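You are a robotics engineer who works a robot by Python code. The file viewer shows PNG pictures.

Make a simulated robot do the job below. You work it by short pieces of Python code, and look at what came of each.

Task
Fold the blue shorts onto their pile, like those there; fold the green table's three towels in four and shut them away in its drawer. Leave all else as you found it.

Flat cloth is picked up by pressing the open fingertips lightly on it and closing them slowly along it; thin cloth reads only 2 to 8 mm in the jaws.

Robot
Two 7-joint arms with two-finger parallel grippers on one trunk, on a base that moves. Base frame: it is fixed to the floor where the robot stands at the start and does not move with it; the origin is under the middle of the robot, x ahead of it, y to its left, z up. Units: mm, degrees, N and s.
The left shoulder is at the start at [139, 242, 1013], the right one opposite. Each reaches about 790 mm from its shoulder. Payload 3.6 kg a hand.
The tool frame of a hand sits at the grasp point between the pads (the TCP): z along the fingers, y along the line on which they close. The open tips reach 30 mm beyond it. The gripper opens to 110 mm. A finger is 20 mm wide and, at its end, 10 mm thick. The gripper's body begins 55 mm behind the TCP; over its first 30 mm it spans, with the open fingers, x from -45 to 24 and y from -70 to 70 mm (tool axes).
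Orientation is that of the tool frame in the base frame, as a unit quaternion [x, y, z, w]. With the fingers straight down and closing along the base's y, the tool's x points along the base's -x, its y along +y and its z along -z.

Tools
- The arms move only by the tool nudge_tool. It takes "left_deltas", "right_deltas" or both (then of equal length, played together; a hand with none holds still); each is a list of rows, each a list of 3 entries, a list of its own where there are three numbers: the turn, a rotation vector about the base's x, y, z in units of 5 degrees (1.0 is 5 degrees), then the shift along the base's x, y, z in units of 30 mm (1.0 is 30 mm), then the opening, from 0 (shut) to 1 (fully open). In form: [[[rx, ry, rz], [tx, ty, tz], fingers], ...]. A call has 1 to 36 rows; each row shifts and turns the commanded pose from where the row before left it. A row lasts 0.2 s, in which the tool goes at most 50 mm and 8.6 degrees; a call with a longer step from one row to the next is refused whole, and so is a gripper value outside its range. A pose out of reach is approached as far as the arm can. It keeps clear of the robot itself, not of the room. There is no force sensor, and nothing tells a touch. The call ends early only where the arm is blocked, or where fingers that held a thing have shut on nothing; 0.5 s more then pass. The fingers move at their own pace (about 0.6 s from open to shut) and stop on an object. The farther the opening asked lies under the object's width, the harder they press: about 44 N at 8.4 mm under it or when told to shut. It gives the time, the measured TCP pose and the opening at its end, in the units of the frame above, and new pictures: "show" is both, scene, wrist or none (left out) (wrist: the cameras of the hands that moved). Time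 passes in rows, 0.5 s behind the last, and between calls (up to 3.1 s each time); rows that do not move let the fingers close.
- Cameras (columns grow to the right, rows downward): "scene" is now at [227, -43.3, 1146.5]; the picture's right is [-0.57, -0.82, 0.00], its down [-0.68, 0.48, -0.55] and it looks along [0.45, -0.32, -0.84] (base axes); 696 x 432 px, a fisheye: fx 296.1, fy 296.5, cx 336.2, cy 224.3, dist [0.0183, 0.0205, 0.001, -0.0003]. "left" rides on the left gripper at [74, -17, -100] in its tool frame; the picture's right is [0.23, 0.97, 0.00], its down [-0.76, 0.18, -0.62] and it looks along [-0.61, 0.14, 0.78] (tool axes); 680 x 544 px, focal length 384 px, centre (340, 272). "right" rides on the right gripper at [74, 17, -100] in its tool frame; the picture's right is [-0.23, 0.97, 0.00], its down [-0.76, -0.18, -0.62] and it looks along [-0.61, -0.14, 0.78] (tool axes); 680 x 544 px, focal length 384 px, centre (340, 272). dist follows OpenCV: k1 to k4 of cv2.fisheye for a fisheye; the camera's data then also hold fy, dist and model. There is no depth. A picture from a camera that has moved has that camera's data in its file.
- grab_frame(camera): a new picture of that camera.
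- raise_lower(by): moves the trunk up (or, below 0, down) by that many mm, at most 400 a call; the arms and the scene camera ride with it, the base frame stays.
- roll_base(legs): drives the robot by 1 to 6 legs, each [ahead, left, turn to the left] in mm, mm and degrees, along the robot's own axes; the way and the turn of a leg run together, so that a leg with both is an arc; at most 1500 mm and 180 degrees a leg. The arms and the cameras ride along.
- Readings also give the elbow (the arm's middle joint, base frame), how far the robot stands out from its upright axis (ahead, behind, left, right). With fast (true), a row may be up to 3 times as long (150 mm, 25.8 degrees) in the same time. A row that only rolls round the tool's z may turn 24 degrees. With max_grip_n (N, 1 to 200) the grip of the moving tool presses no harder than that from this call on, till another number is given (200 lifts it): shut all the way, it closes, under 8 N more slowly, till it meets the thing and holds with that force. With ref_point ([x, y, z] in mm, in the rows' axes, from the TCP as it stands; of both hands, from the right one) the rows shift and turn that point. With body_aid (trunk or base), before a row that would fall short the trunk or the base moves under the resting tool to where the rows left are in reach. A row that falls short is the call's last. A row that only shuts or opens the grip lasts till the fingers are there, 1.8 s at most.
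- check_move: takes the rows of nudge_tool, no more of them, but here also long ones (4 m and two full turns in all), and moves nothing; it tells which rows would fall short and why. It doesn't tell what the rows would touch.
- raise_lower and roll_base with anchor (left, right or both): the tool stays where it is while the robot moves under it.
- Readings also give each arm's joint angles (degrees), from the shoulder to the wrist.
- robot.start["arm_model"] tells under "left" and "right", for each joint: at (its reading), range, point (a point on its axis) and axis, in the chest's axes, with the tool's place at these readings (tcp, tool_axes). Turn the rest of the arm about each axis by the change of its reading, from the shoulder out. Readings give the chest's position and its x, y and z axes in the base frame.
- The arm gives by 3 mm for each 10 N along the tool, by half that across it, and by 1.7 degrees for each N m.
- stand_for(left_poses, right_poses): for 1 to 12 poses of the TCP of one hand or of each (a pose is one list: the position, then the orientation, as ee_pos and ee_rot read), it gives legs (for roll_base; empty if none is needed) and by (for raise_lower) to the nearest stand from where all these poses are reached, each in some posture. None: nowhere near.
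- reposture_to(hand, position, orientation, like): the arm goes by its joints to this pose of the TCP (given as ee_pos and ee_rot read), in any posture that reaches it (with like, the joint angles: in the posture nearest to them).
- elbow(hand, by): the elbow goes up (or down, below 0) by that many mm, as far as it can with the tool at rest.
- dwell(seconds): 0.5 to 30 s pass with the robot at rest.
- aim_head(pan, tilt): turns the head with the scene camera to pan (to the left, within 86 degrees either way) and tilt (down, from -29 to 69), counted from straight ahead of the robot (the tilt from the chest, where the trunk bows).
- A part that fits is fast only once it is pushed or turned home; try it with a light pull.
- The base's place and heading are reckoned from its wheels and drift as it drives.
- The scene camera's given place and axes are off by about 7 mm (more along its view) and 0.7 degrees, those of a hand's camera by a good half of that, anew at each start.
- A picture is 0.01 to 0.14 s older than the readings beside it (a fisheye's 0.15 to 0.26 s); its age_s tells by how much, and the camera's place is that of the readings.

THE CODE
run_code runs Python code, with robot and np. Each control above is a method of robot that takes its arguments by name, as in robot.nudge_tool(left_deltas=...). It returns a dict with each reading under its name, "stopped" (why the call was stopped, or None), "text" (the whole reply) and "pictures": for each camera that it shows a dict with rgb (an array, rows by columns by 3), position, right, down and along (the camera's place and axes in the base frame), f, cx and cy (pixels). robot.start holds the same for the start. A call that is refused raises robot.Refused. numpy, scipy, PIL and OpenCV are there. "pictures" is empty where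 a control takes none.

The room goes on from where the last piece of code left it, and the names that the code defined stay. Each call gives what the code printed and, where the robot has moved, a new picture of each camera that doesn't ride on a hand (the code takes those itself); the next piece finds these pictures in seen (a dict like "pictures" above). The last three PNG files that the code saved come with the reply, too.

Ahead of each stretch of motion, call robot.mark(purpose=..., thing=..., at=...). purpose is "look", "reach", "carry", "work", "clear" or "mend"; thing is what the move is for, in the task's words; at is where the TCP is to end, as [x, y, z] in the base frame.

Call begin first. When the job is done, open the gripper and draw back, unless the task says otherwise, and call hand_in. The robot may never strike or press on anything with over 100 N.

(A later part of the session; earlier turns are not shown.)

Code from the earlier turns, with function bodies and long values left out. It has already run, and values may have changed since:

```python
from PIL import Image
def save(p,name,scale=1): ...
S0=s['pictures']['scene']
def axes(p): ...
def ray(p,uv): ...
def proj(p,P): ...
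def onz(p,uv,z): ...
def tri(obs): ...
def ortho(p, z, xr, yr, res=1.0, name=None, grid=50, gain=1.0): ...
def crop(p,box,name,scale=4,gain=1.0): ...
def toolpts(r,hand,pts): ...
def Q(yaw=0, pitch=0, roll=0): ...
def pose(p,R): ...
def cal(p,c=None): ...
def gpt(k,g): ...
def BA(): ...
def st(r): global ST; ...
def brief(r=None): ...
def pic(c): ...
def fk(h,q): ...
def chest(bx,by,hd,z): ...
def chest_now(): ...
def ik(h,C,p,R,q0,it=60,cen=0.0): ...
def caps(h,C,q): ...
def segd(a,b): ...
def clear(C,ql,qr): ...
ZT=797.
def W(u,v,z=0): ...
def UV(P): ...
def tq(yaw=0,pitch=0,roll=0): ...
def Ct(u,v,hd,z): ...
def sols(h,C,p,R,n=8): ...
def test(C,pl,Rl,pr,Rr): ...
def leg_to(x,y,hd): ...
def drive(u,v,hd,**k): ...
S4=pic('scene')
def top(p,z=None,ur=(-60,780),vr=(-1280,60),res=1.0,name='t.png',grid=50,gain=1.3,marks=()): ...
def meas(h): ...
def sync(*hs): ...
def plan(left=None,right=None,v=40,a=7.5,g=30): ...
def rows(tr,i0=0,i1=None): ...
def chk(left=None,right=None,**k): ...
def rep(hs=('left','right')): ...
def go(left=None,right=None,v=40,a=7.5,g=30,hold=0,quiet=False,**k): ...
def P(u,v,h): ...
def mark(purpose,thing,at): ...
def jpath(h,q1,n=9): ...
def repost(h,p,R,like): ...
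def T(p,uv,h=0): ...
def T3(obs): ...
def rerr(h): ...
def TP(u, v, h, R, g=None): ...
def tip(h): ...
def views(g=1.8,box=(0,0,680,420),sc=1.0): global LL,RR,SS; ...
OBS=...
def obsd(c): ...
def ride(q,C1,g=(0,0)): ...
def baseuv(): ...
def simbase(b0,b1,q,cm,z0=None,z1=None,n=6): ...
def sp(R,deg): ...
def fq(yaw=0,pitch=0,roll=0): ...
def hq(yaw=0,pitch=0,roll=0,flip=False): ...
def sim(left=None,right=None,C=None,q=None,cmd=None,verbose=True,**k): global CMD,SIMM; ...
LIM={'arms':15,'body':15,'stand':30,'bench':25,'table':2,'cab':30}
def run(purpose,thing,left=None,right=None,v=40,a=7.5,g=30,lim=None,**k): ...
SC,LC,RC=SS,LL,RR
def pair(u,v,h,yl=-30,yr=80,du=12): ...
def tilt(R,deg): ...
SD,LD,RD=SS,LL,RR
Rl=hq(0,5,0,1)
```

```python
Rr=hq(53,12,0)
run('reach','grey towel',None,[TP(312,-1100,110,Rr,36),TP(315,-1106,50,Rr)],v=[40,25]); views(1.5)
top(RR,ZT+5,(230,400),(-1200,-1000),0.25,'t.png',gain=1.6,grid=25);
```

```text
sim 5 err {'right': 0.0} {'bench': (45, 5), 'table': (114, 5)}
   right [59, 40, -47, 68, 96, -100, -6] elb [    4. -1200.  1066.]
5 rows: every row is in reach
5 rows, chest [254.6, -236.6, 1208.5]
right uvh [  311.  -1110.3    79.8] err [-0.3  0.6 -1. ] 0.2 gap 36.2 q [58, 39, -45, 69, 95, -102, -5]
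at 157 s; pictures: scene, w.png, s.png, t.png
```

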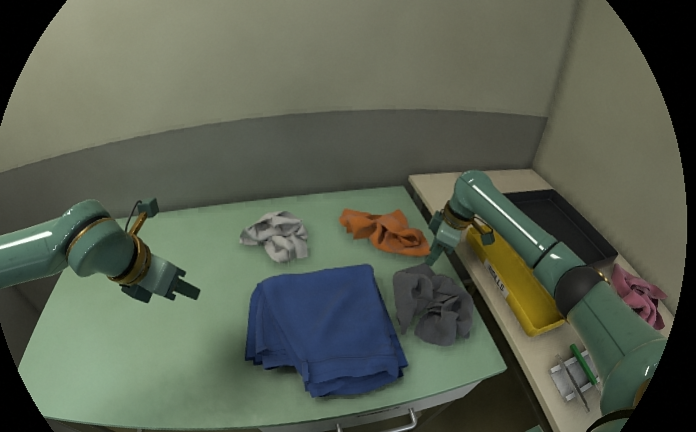

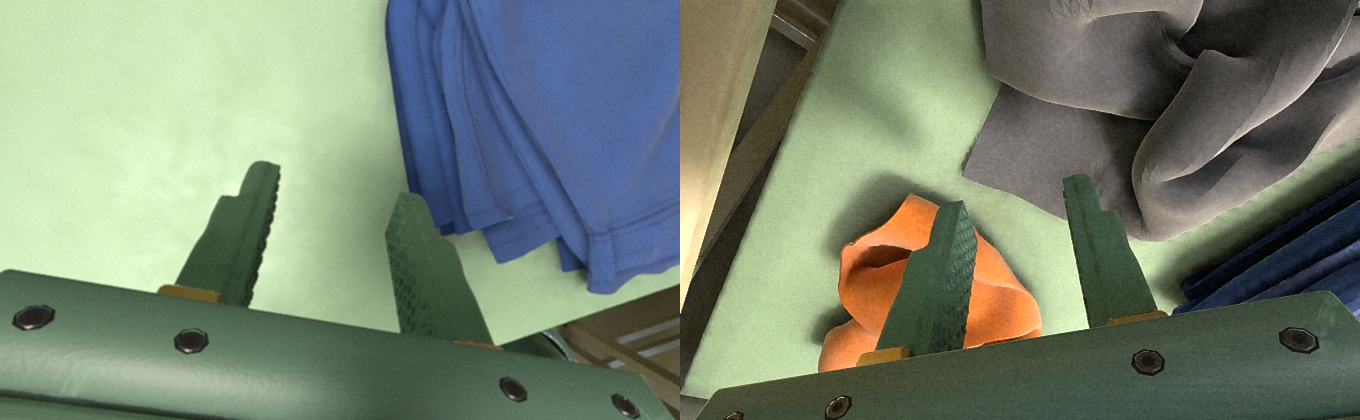

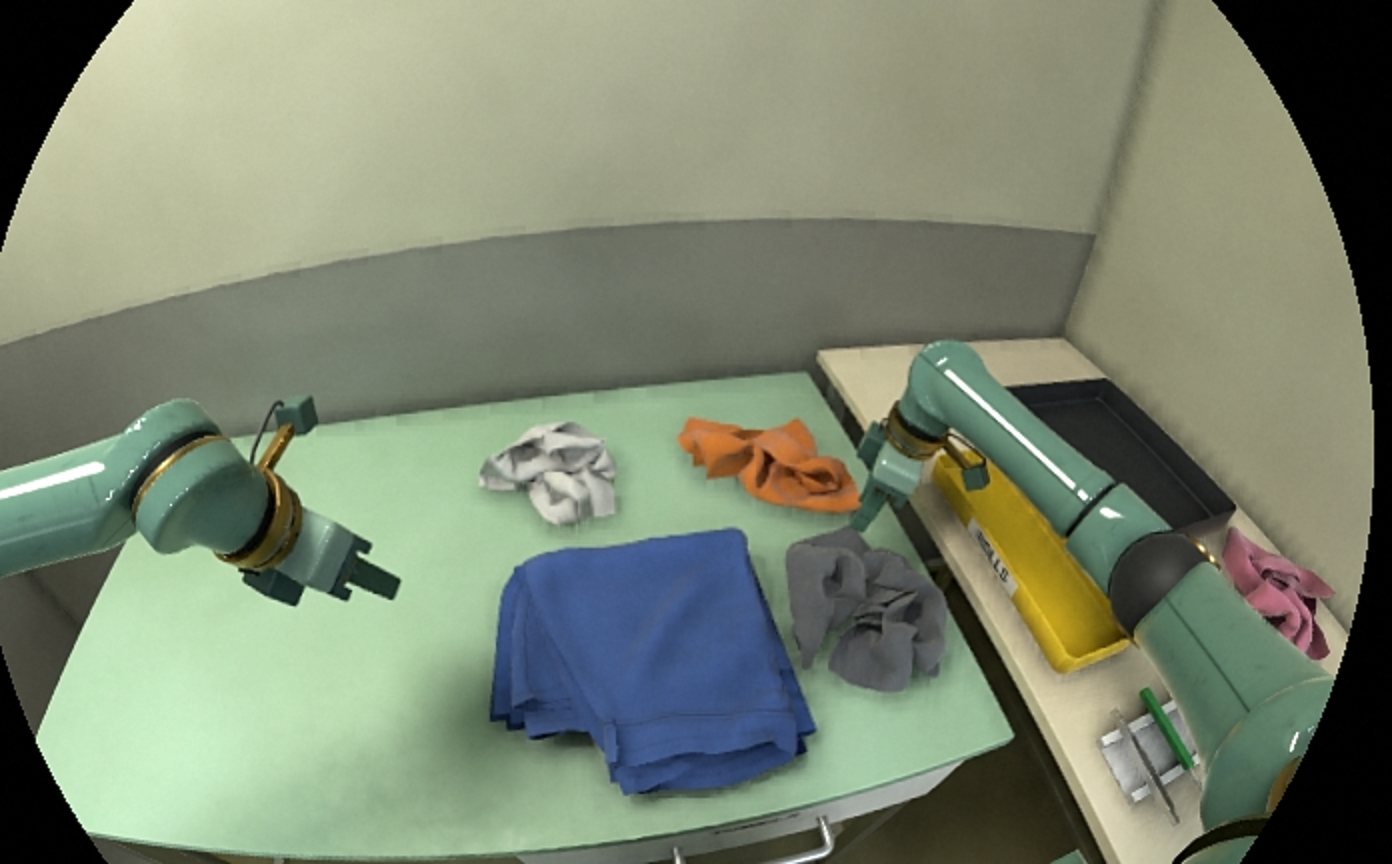

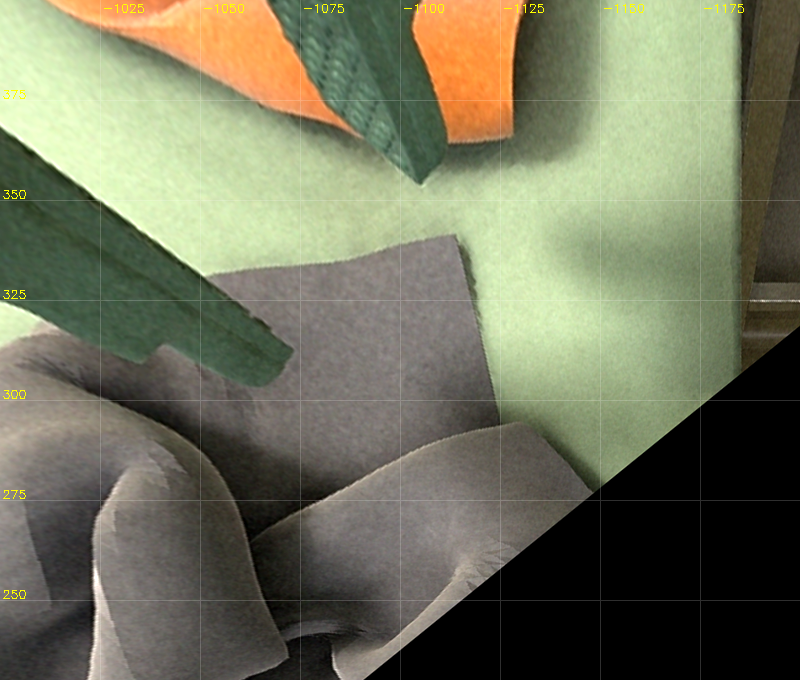

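```python
def pinch(thing,left=None,right=None,press=2.5,h0=3,gs=7):
    # each: (u,v,R,gap); go down till the tips touch, then close along the cloth
    a={h:x for h,x in(('left',left),('right',right)) if x}
    w={h:[TP(x[0],x[1],h0+18,x[2],x[3]),TP(x[0],x[1],h0,x[2])] for h,x in a.items()}
    run('reach',thing,w.get('left'),w.get('right'),v=[22,8])
    t={h:tip(h) for h in a}; print('touch',t,{h:rerr(h) for h in a})
    w={h:[TP(x[0],x[1],t[h][2]-press,x[2],x[3]-6),(None,None,0)] for h,x in a.items()}
    mark('work',thing,list(w.values())[0][0][0]); go(w.get('left'),w.get('right'),g=gs,hold=1)
pinch('grey towel',right=(319,-1099,Rr,34)); views(1.5)
```

```text
sim 4 err {'right': 0.0} {'bench': (6, 4), 'table': (67, 4)}
   right [56, 35, -46, 61, 89, -94, -12] elb [    7. -1180.  1045.]
Traceback (most recent call last):
  File "code67", line 9, in <module>
    pinch('grey towel',right=(319,-1099,Rr,34)); views(1.5)
    ~~~~~^^^^^^^^^^^^^^^^^^^^^^^^^^^^^^^^^^^^^^
  File "code67", line 5, in pinch
    run('reach',thing,w.get('left'),w.get('right'),v=[22,8])
    ~~~^^^^^^^^^^^^^^^^^^^^^^^^^^^^^^^^^^^^^^^^^^^^^^^^^^^^^
  File "code44", line 27, in run
    if bad: raise RuntimeError('not moved, too close: %s'%bad)
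            ^^^^^^^^^^^^^^^^^^^^^^^^^^^^^^^^^^^^^^^^^^^^^^^^^^
RuntimeError: not moved, too close: ['bench']
at 157 s; pictures: none, as the robot has not moved
```

```python
print(T3([(SS,(466.5,235)),(S0,(379,14))]),T3([(SS,(409,176)),(S0,(301,5))]),T(SS,[(466.5,235),(531,333)],60))
OBS['bench']=([-1200,-2000,0],[900,-1200,835]); OBS['trays']=([-600,-2000,0],[900,-1232,885]); LIM['trays']=12
pinch('grey towel',right=(319,-1099,Rr,34)); views(1.5)
```

```text
(array([  318.4, -1202.3,   103.9]), [2.2, 2.2]) (array([  674.2, -1191.7,    56.4]), [4.8, 4.8]) [[  362.1 -1239.9]
 [   43.3 -1245.4]]
sim 4 err {'right': 0.0} {'bench': (54, 4), 'table': (67, 4), 'trays': (28, 4)}
   right [56, 35, -46, 61, 89, -94, -12] elb [    7. -1180.  1045.]
4 rows: every row is in reach
4 rows, chest [253.4, -236.5, 1208.8]
right uvh [  314.6 -1103.1    37.6] err [-0.7  0.8  3.8] 0.1 gap 33.3 q [56, 35, -45, 62, 89, -95, -11]
touch {'right': array([  318.4, -1098.2,     6.8])} {'right': array([ 0.04, -0.08, -0.12])}
6 rows, chest [253.9, -236.5, 1208.6]
right uvh [  314.7 -1102.9    37.7] err [-0.6  1.   2.6] 0.1 gap 2.2 q [56, 36, -45, 63, 89, -95, -11]
at 160 s; pictures: scene, w.png, s.png
```

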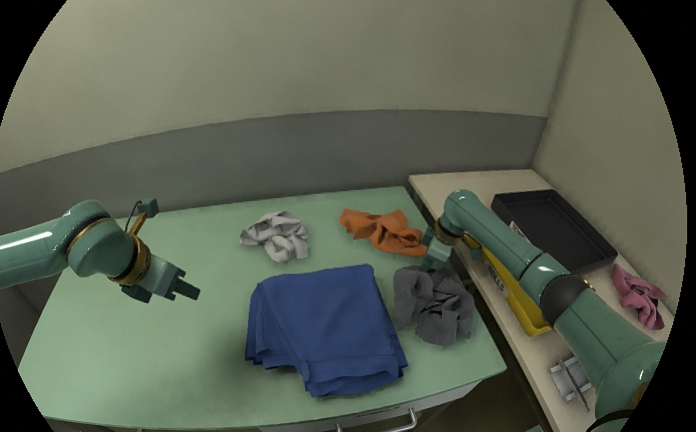

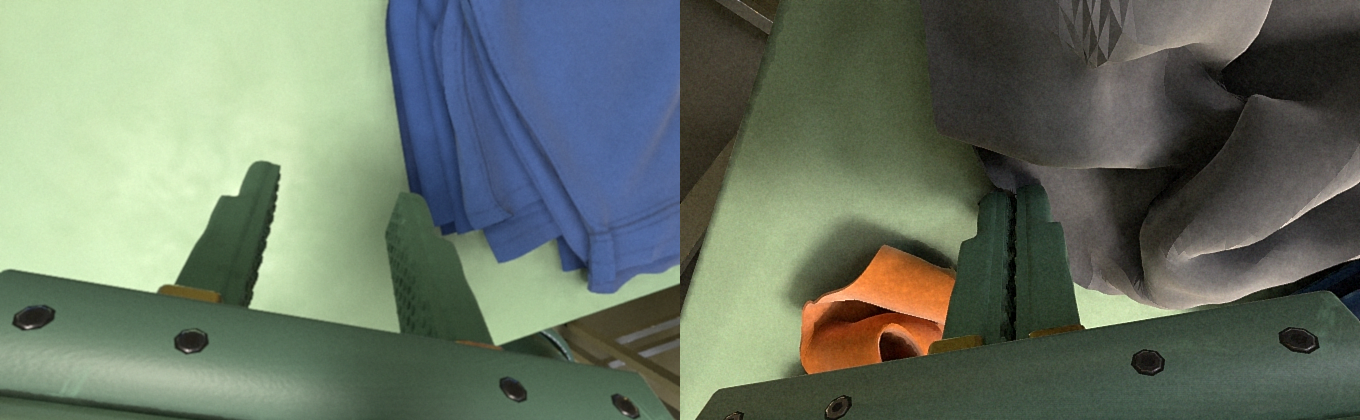

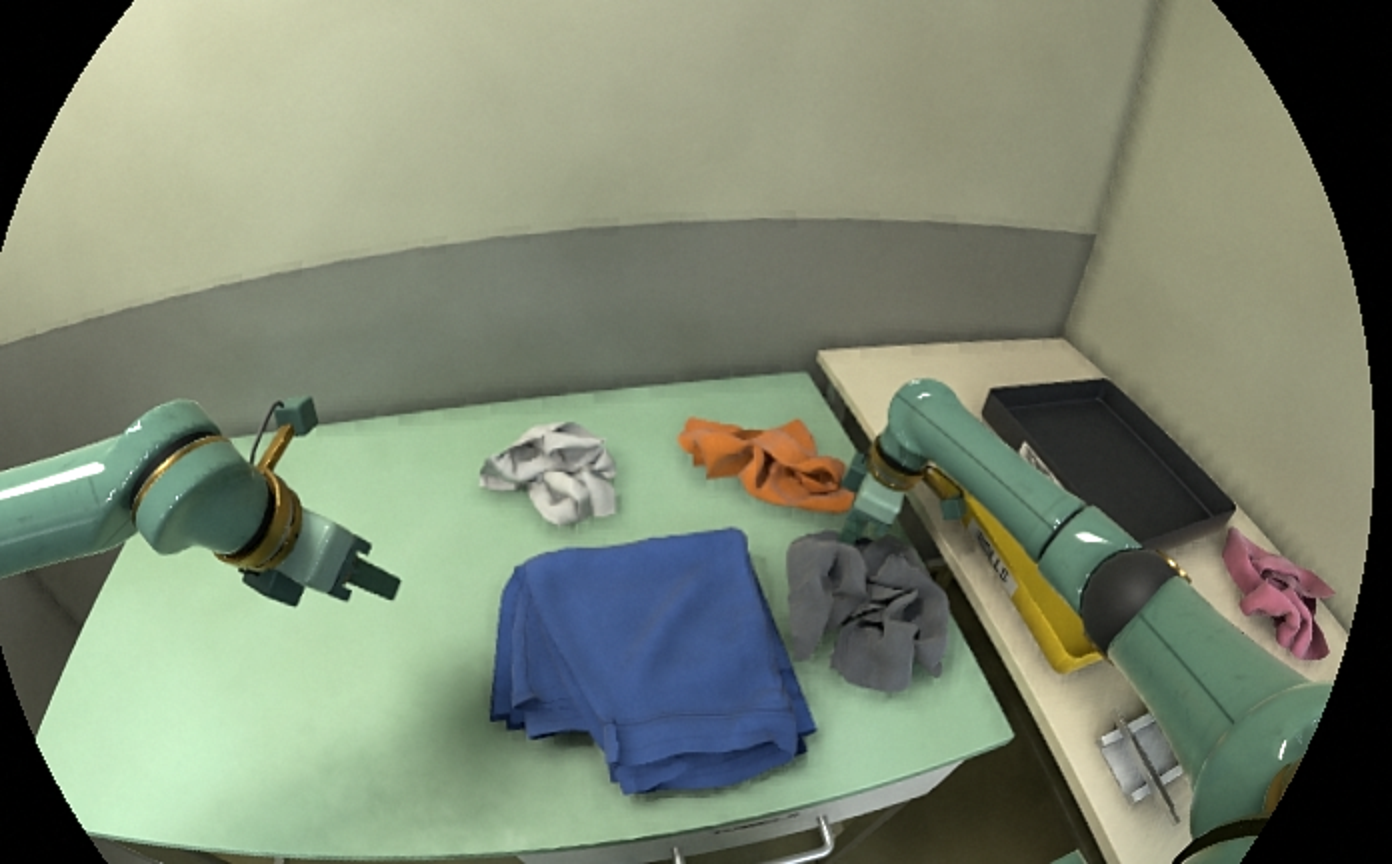

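```python
OBS['bench']=([-1200,-2000,0],[900,-1195,855]); OBS['trays']=([-600,-2000,0],[900,-1212,900])
sync('right')
run('carry','grey towel',None,[TP(305,-1085,120,hq(50,14)),TP(265,-1065,330,hq(50,30)),TP(250,-1040,560,hq(55,50))],v=[28,40,40]); views(1.5)
```

```text
sim 16 err {'right': 0.0} {'bench': (37, 0), 'table': (71, 0), 'trays': (6, 0)}
   right [109, 50, -44, 81, 147, -120, 28] elb [   -1. -1243.  1269.]
16 rows: every row is in reach
16 rows, chest [254.8, -237.0, 1207.9]
right uvh [  237.  -1059.1   583.9] err [-0.1 -0.6 -2.3] 0.3 gap 2.2 q [106, 49, -39, 81, 146, -124, 32]
at 164 s; pictures: scene, w.png, s.png
```

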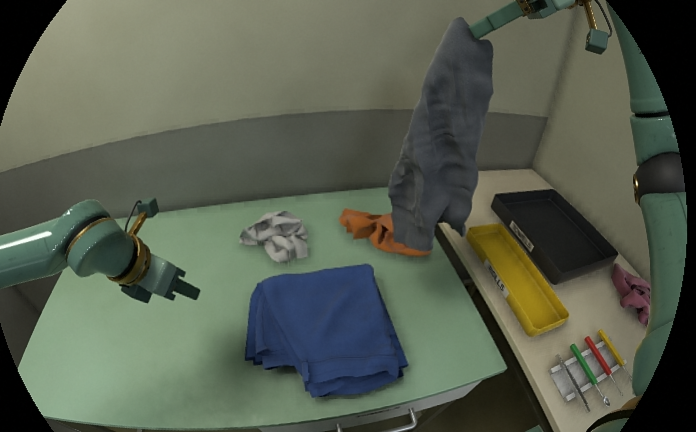

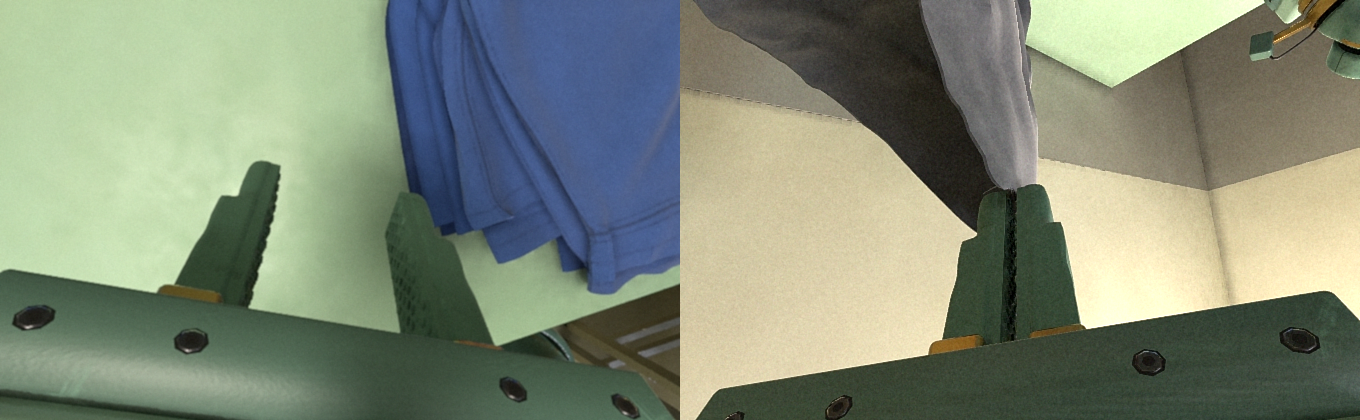

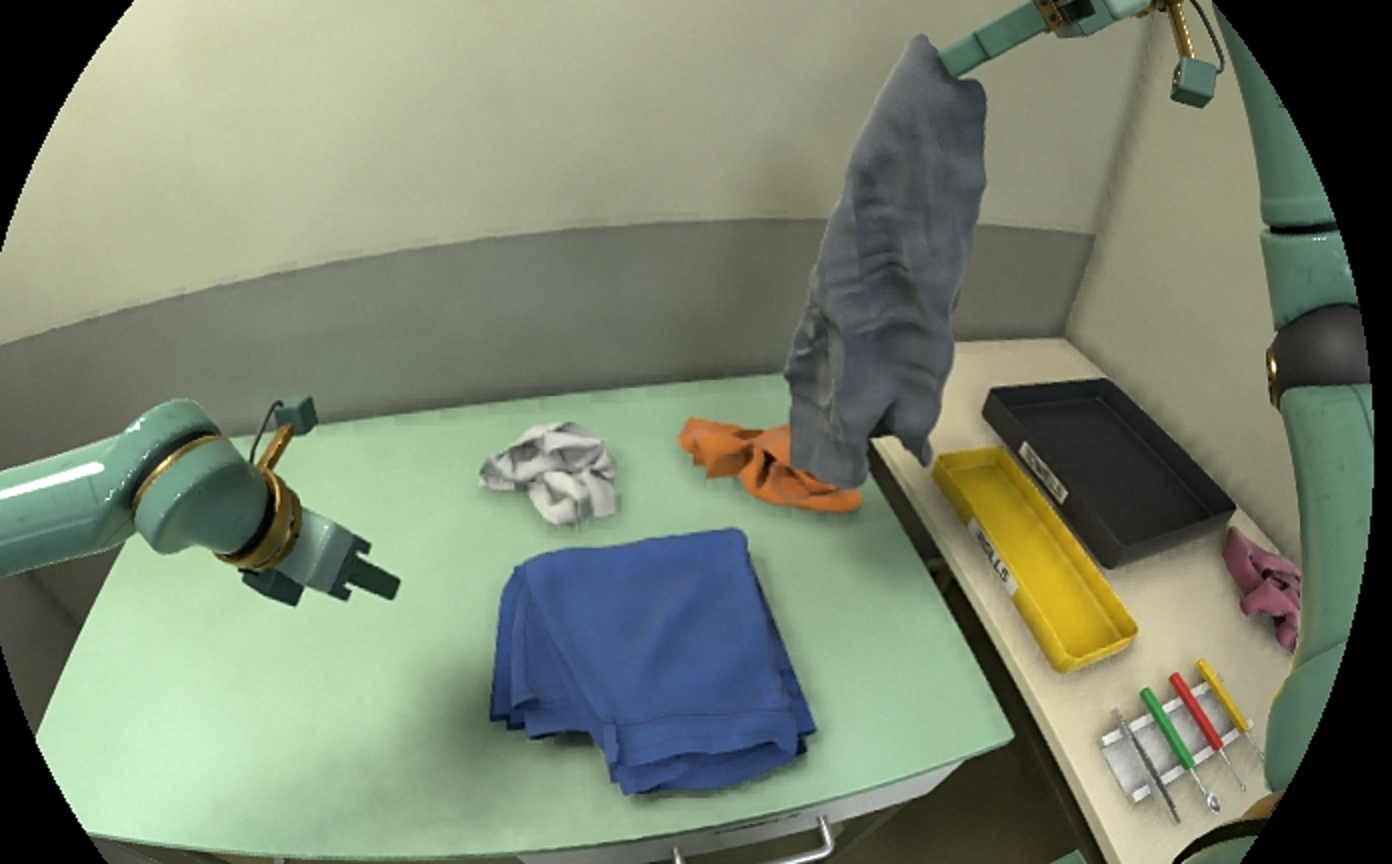

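```python
mark('carry','grey towel',P(250,-560,500)); drive(-242,-685,4); sync(); print(baseuv(),tip('left'),tip('right'))
st(robot.aim_head(pan=14,tilt=42))
run('carry','grey towel',[TP(215,-330,200,hq(-70,62,0,1),60)],[TP(250,-560,470,hq(75,35))],v=38)
st(robot.dwell(seconds=1.0)); views(1.6); top(SS,ZT+3);
```

```text
leg [35.  90.   4.2] want [ 228.8 -149. ] 9.5 got [235.9, -147.6, 9.5]
(np.float64(-234.76317241875236), np.float64(-684.2490941724974), 4.0) [ 214.9 -455.2  179.8] [ 300.1 -911.5  557.3]
sim 10 err {'left': 0.0, 'right': 0.0} {}
   left [81, 79, -89, 92, -46, 68, -109] elb [-131. -132. 1182.]
   right [110, 6, -59, 76, 128, -108, 38] elb [ 145. -909. 1288.]
10 rows: every row is in reach
10 rows, chest [276.7, -140.5, 1207.8]
left uvh [ 206.3 -304.9  222. ] err [ 0.2  0.6 -0.1] 0.1 gap 61.0 q [86, 79, -95, 92, -44, 67, -110]
right uvh [ 245.1 -575.4  499.4] err [-0.5  0.9 -0.2] 0.2 gap 2.2 q [108, 5, -55, 77, 127, -112, 41]
at 172 s; pictures: scene, w.png, s.png, t.png
```

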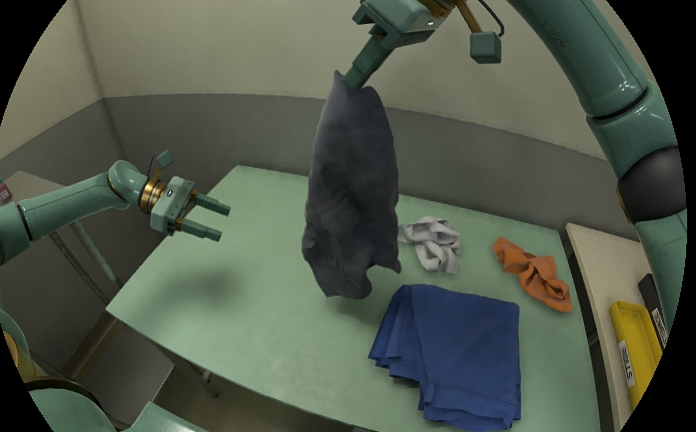

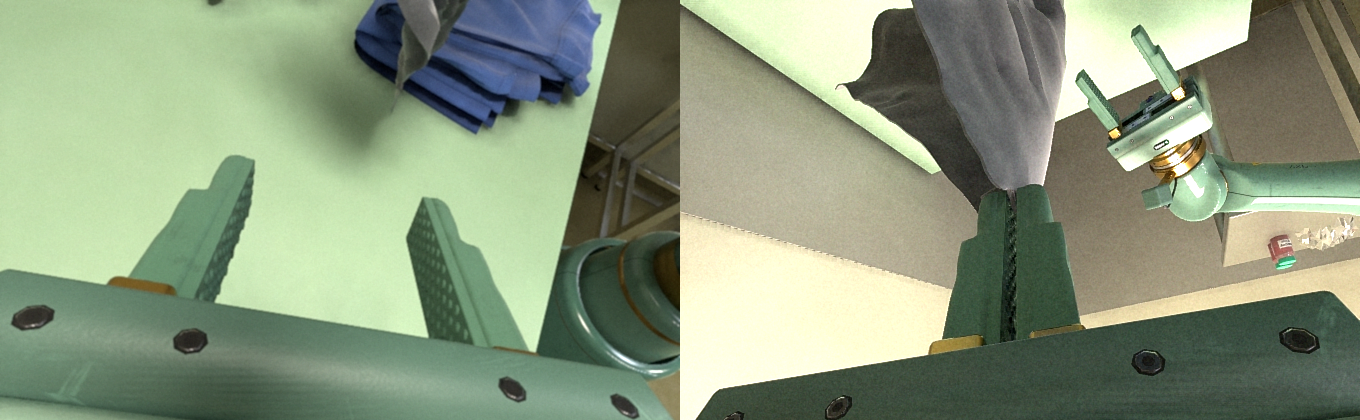

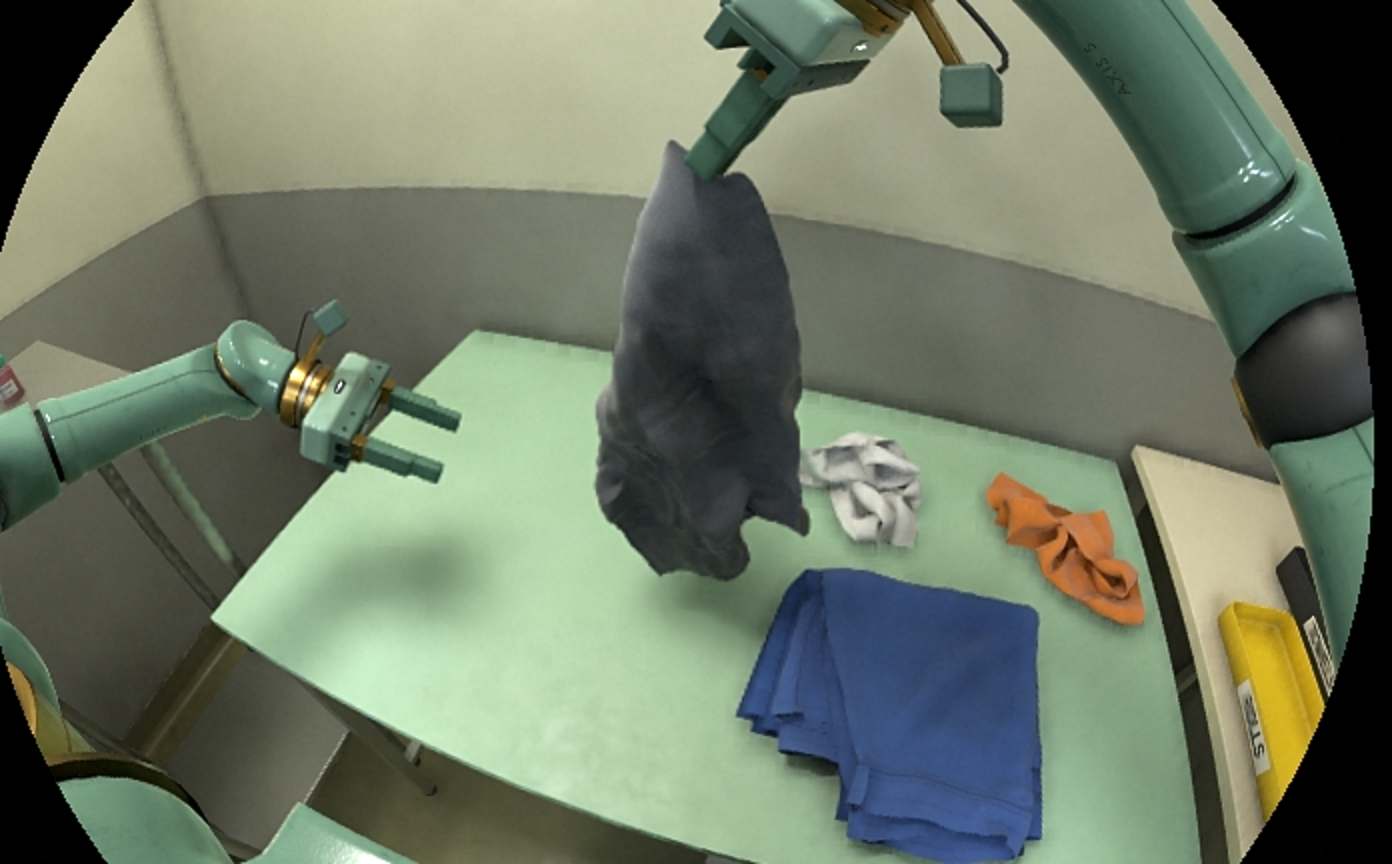

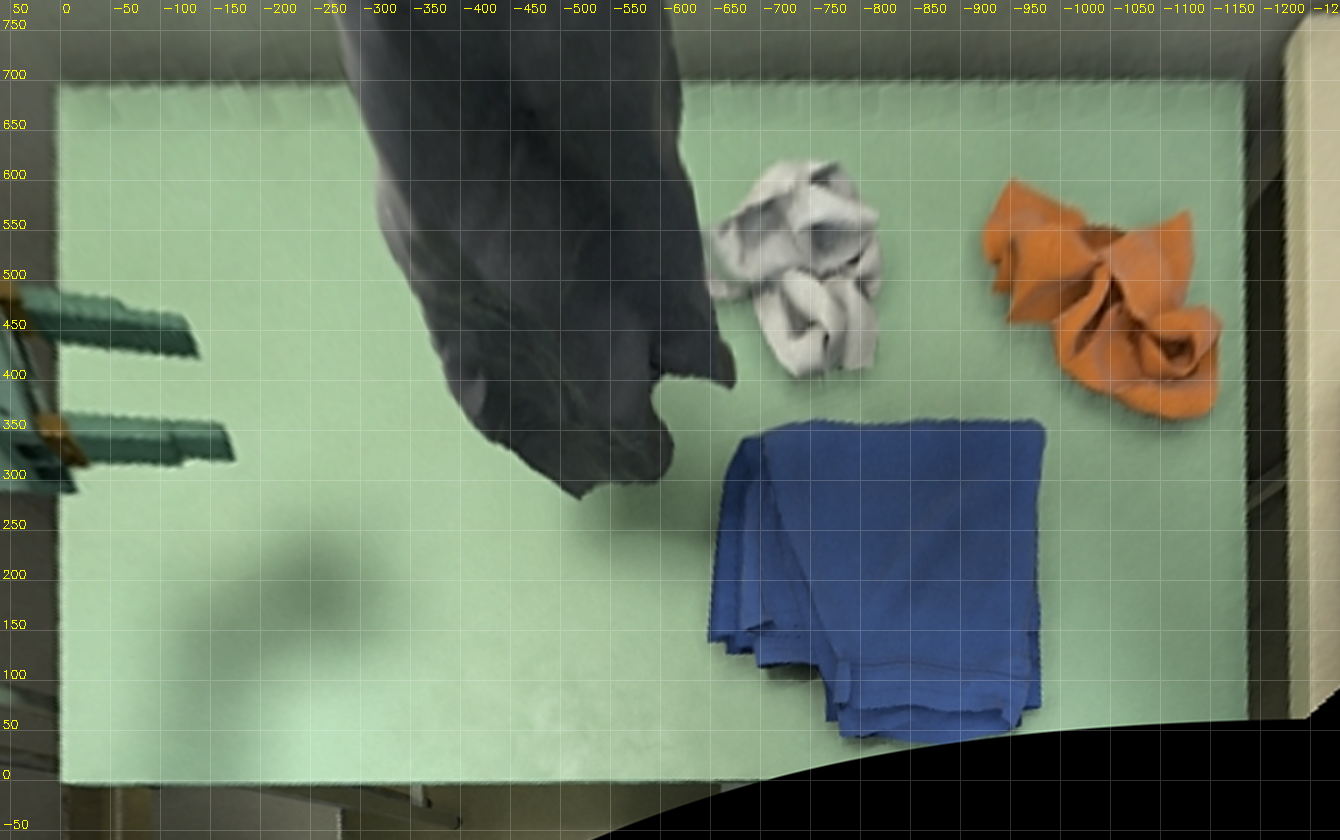

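```python
def epi(p,uv,others,hs):
    for h in hs:
        X=onz(cal(p),uv,ZT+h)[0]; print(h,(UV(X)[:2]).round(),'d',round(np.linalg.norm(X-P(*tip('right')))),[proj(cal(o),X)[0].round().tolist() for o in others])
print('low',T3([(SS,(329,297)),(LL,(393,105))]))
print('wing');epi(RR,(156,87),[SS,LL],(150,180,210,240,270))
print('scene right');epi(SS,(402,272),[RR,LL],(150,180,210,240))
print('scene left');epi(SS,(304,250),[RR,LL],(150,180,210,240))
crop(SS,(270,60,440,320),'c.png',4,3); crop(LL,(150,0,550,160),'c2.png',3,2); crop(RR,(100,0,450,260),'c3.png',3,2.5)
```

```text
low (array([ 225.2, -542.2,   70.2]), [10.1, 10.1])
wing
150 [ 527. -408.] d 449 [[320.0, 171.0], [-78.0, -85.0]]
180 [ 501. -429.] d 405 [[324.0, 167.0], [-47.0, -144.0]]
210 [ 476. -450.] d 361 [[329.0, 163.0], [-9.0, -213.0]]
240 [ 451. -471.] d 318 [[334.0, 159.0], [36.0, -298.0]]
270 [ 425. -492.] d 274 [[340.0, 154.0], [91.0, -401.0]]
scene right
150 [ 256. -668.] d 338 [[81.0, -639.0], [450.0, -56.0]]
180 [ 231. -667.] d 310 [[125.0, -695.0], [494.0, -83.0]]
210 [ 206. -666.] d 285 [[183.0, -769.0], [546.0, -115.0]]
240 [ 181. -665.] d 262 [[263.0, -869.0], [609.0, -155.0]]
scene left
150 [ 251. -477.] d 330 [[324.0, -112.0], [369.0, 68.0]]
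180 [ 226. -490.] d 299 [[350.0, -125.0], [425.0, 34.0]]
210 [ 201. -503.] d 270 [[383.0, -140.0], [493.0, -7.0]]
240 [ 177. -515.] d 245 [[424.0, -160.0], [576.0, -58.0]]
at 172 s; pictures: c.png, c2.png, c3.png
```

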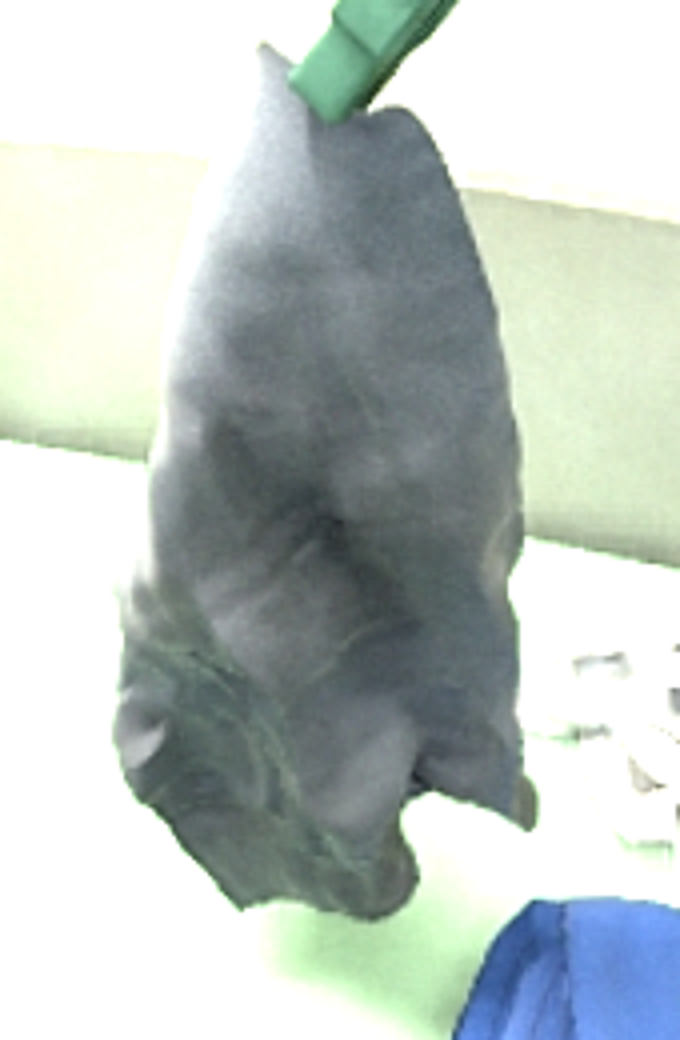

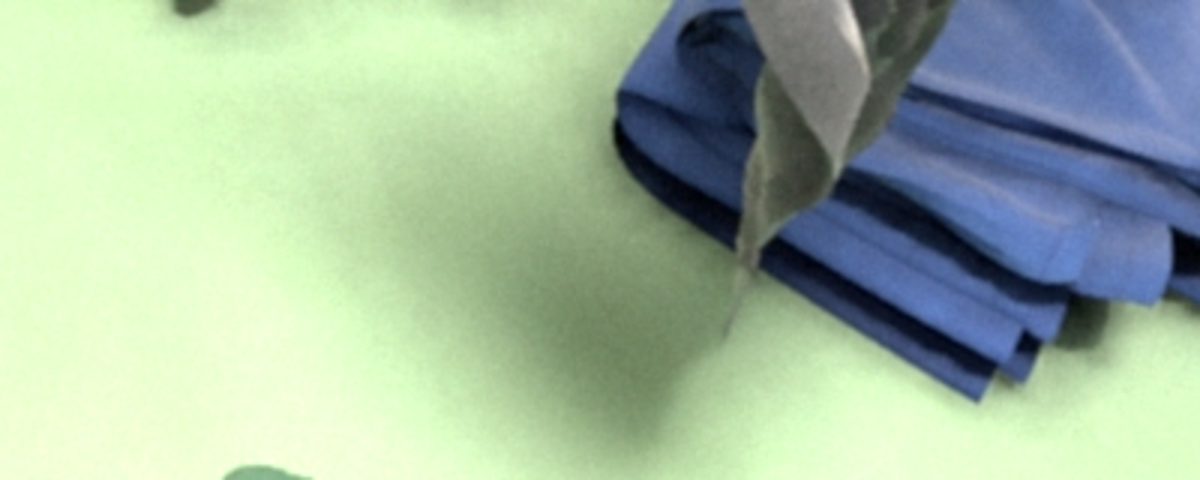

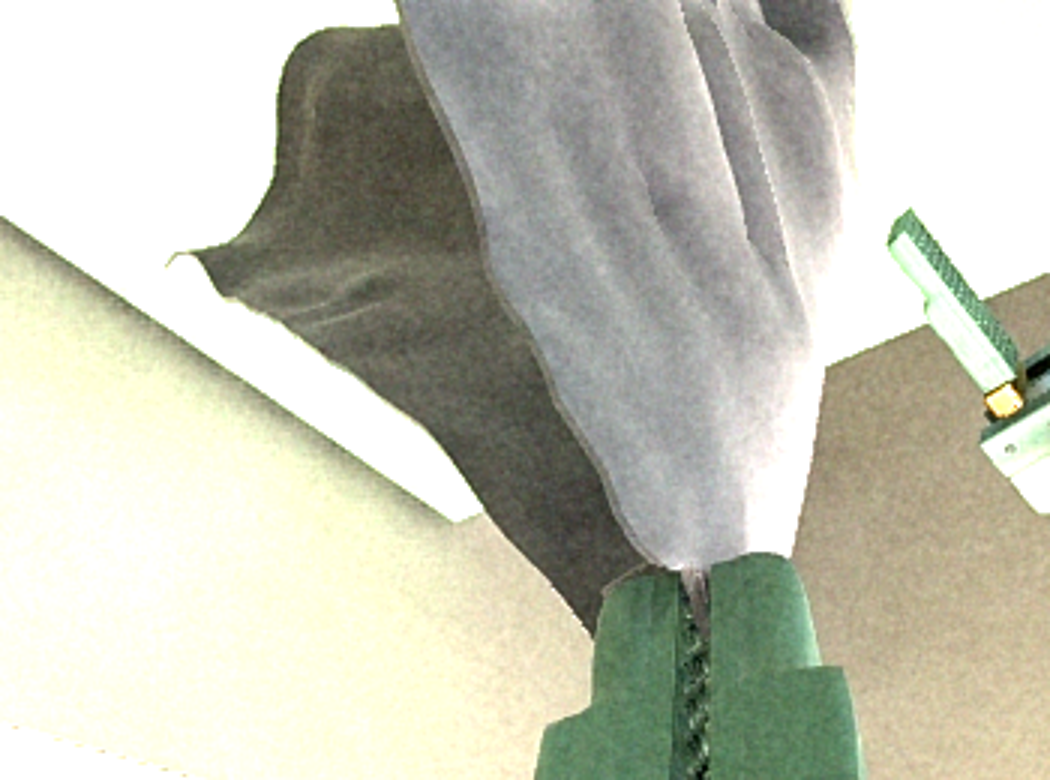

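```python
run('carry','grey towel',[TP(190,-310,235,hq(-80,85,0,1),80)],[TP(190,-610,460,hq(138,35))],v=20,a=6)
st(robot.dwell(seconds=1.0)); views(1.6); crop(SS,(170,60,440,340),'c.png',3.5,2.2)
```

```text
sim 11 err {'left': 0.0, 'right': 67.1} {'stand': (78, 11)}
   left [70, 75, -82, 77, -35, 98, -139] elb [-117. -138. 1160.]
   right [111, 5, -62, 60, 163, -139, -7] elb [ 143. -900. 1295.]
11 rows: right hand would fall short: row 10, 11 (row 10: joint 5 at its end (1 is at the shoulder); short by 6.0 mm and 5.0 degrees; another posture of the arm reaches the last pose; with body_aid the robot looks for a place from which the rows are in reach)
Traceback (most recent call last):
  File "code72", line 1, in <module>
    run('carry','grey towel',[TP(190,-310,235,hq(-80,85,0,1),80)],[TP(190,-610,460,hq(138,35))],v=20,a=6)
    ~~~^^^^^^^^^^^^^^^^^^^^^^^^^^^^^^^^^^^^^^^^^^^^^^^^^^^^^^^^^^^^^^^^^^^^^^^^^^^^^^^^^^^^^^^^^^^^^^^^^^
  File "code44", line 28, in run
    if 'short' in chk(left,right,v=v,a=a,g=g)['text']: raise RuntimeError('not moved, out of reach')
                                                       ^^^^^^^^^^^^^^^^^^^^^^^^^^^^^^^^^^^^^^^^^^^^^
RuntimeError: not moved, out of reach
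at 175 s; pictures: scene
```

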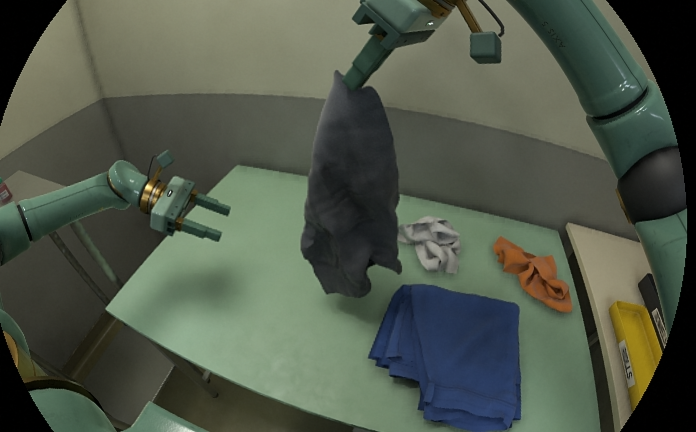

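```python
run('carry','grey towel',[TP(190,-310,235,hq(-75,85,0,1),80)],[TP(200,-610,460,sp(hq(95,35),-45))],v=20,a=6)
st(robot.dwell(seconds=1.0)); views(1.6); crop(SS,(170,60,440,340),'c.png',3.5,2.2)
```

```text
sim 11 err {'left': 0.0, 'right': 0.0} {'stand': (79, 11)}
   left [69, 79, -83, 82, -29, 90, -137] elb [-134. -133. 1166.]
   right [102, 13, -50, 87, 142, -119, -14] elb [ 153. -945. 1250.]
11 rows: every row is in reach
11 rows, chest [276.8, -140.4, 1207.7]
left uvh [ 181.9 -281.4  248.4] err [-0.5  0.2  1.5] 0.2 gap 81.0 q [77, 79, -92, 82, -26, 90, -139]
right uvh [ 200.5 -626.   487.5] err [-1.   0.9 -0.5] 0.3 gap 2.2 q [98, 9, -43, 88, 142, -129, -7]
at 182 s; pictures: scene, w.png, s.png, c.png
```

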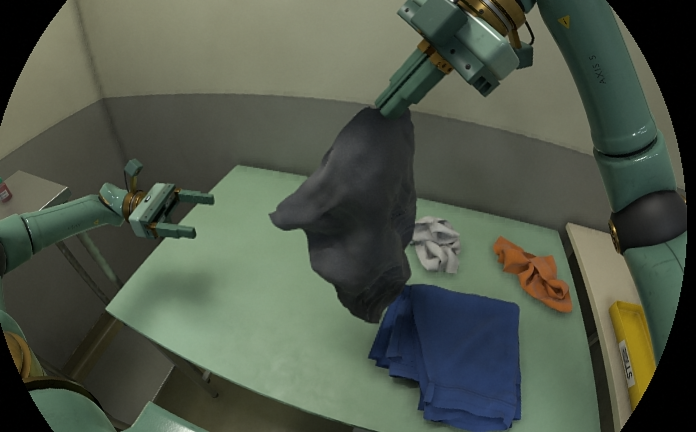

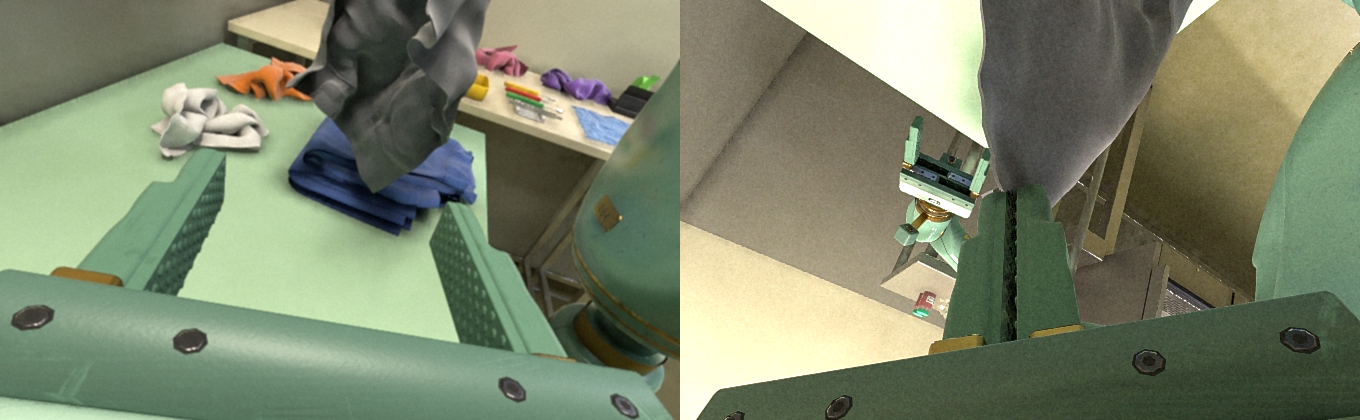

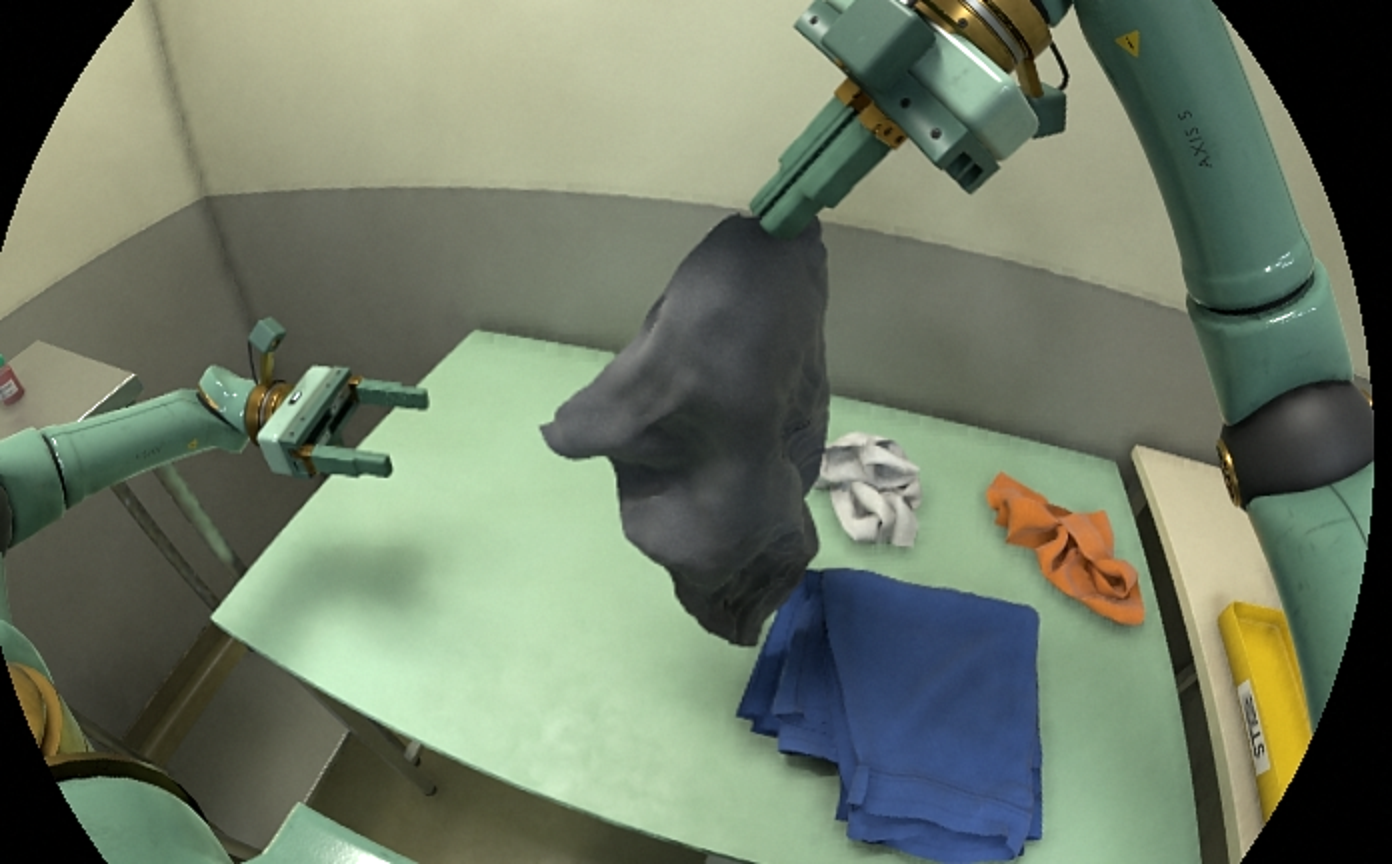

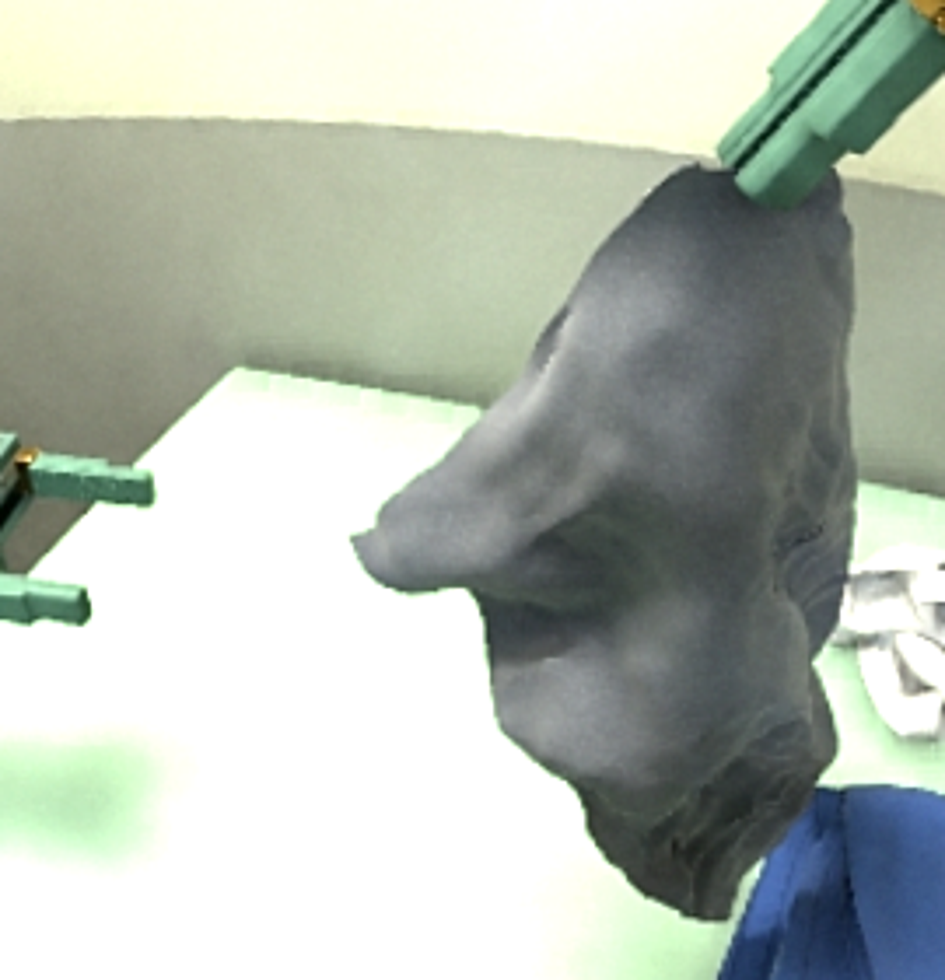

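```python
epi(SS,(270.5,214),[LL],(160,190,210,230,250,270))
A,B=SS,LL; views(1.6)
print(np.abs(A['rgb'].astype(float)-SS['rgb'])[200:240,260:310].mean())
Image.fromarray(np.clip(np.concatenate([B['rgb'][:200,270:520],LL['rgb'][:200,270:520]],1)*2.5,0,255).astype(np.uint8)).resize((1500,600),Image.BICUBIC).save('c.png')
```

```text
160 [ 316. -371.] d 400 [[153.0, 198.0]]
190 [ 286. -392.] d 357 [[211.0, 160.0]]
210 [ 266. -406.] d 329 [[252.0, 133.0]]
230 [ 246. -420.] d 301 [[294.0, 105.0]]
250 [ 226. -433.] d 275 [[338.0, 77.0]]
270 [ 206. -447.] d 249 [[383.0, 47.0]]
5.299833333333333
at 182 s; pictures: w.png, s.png, c.png
```

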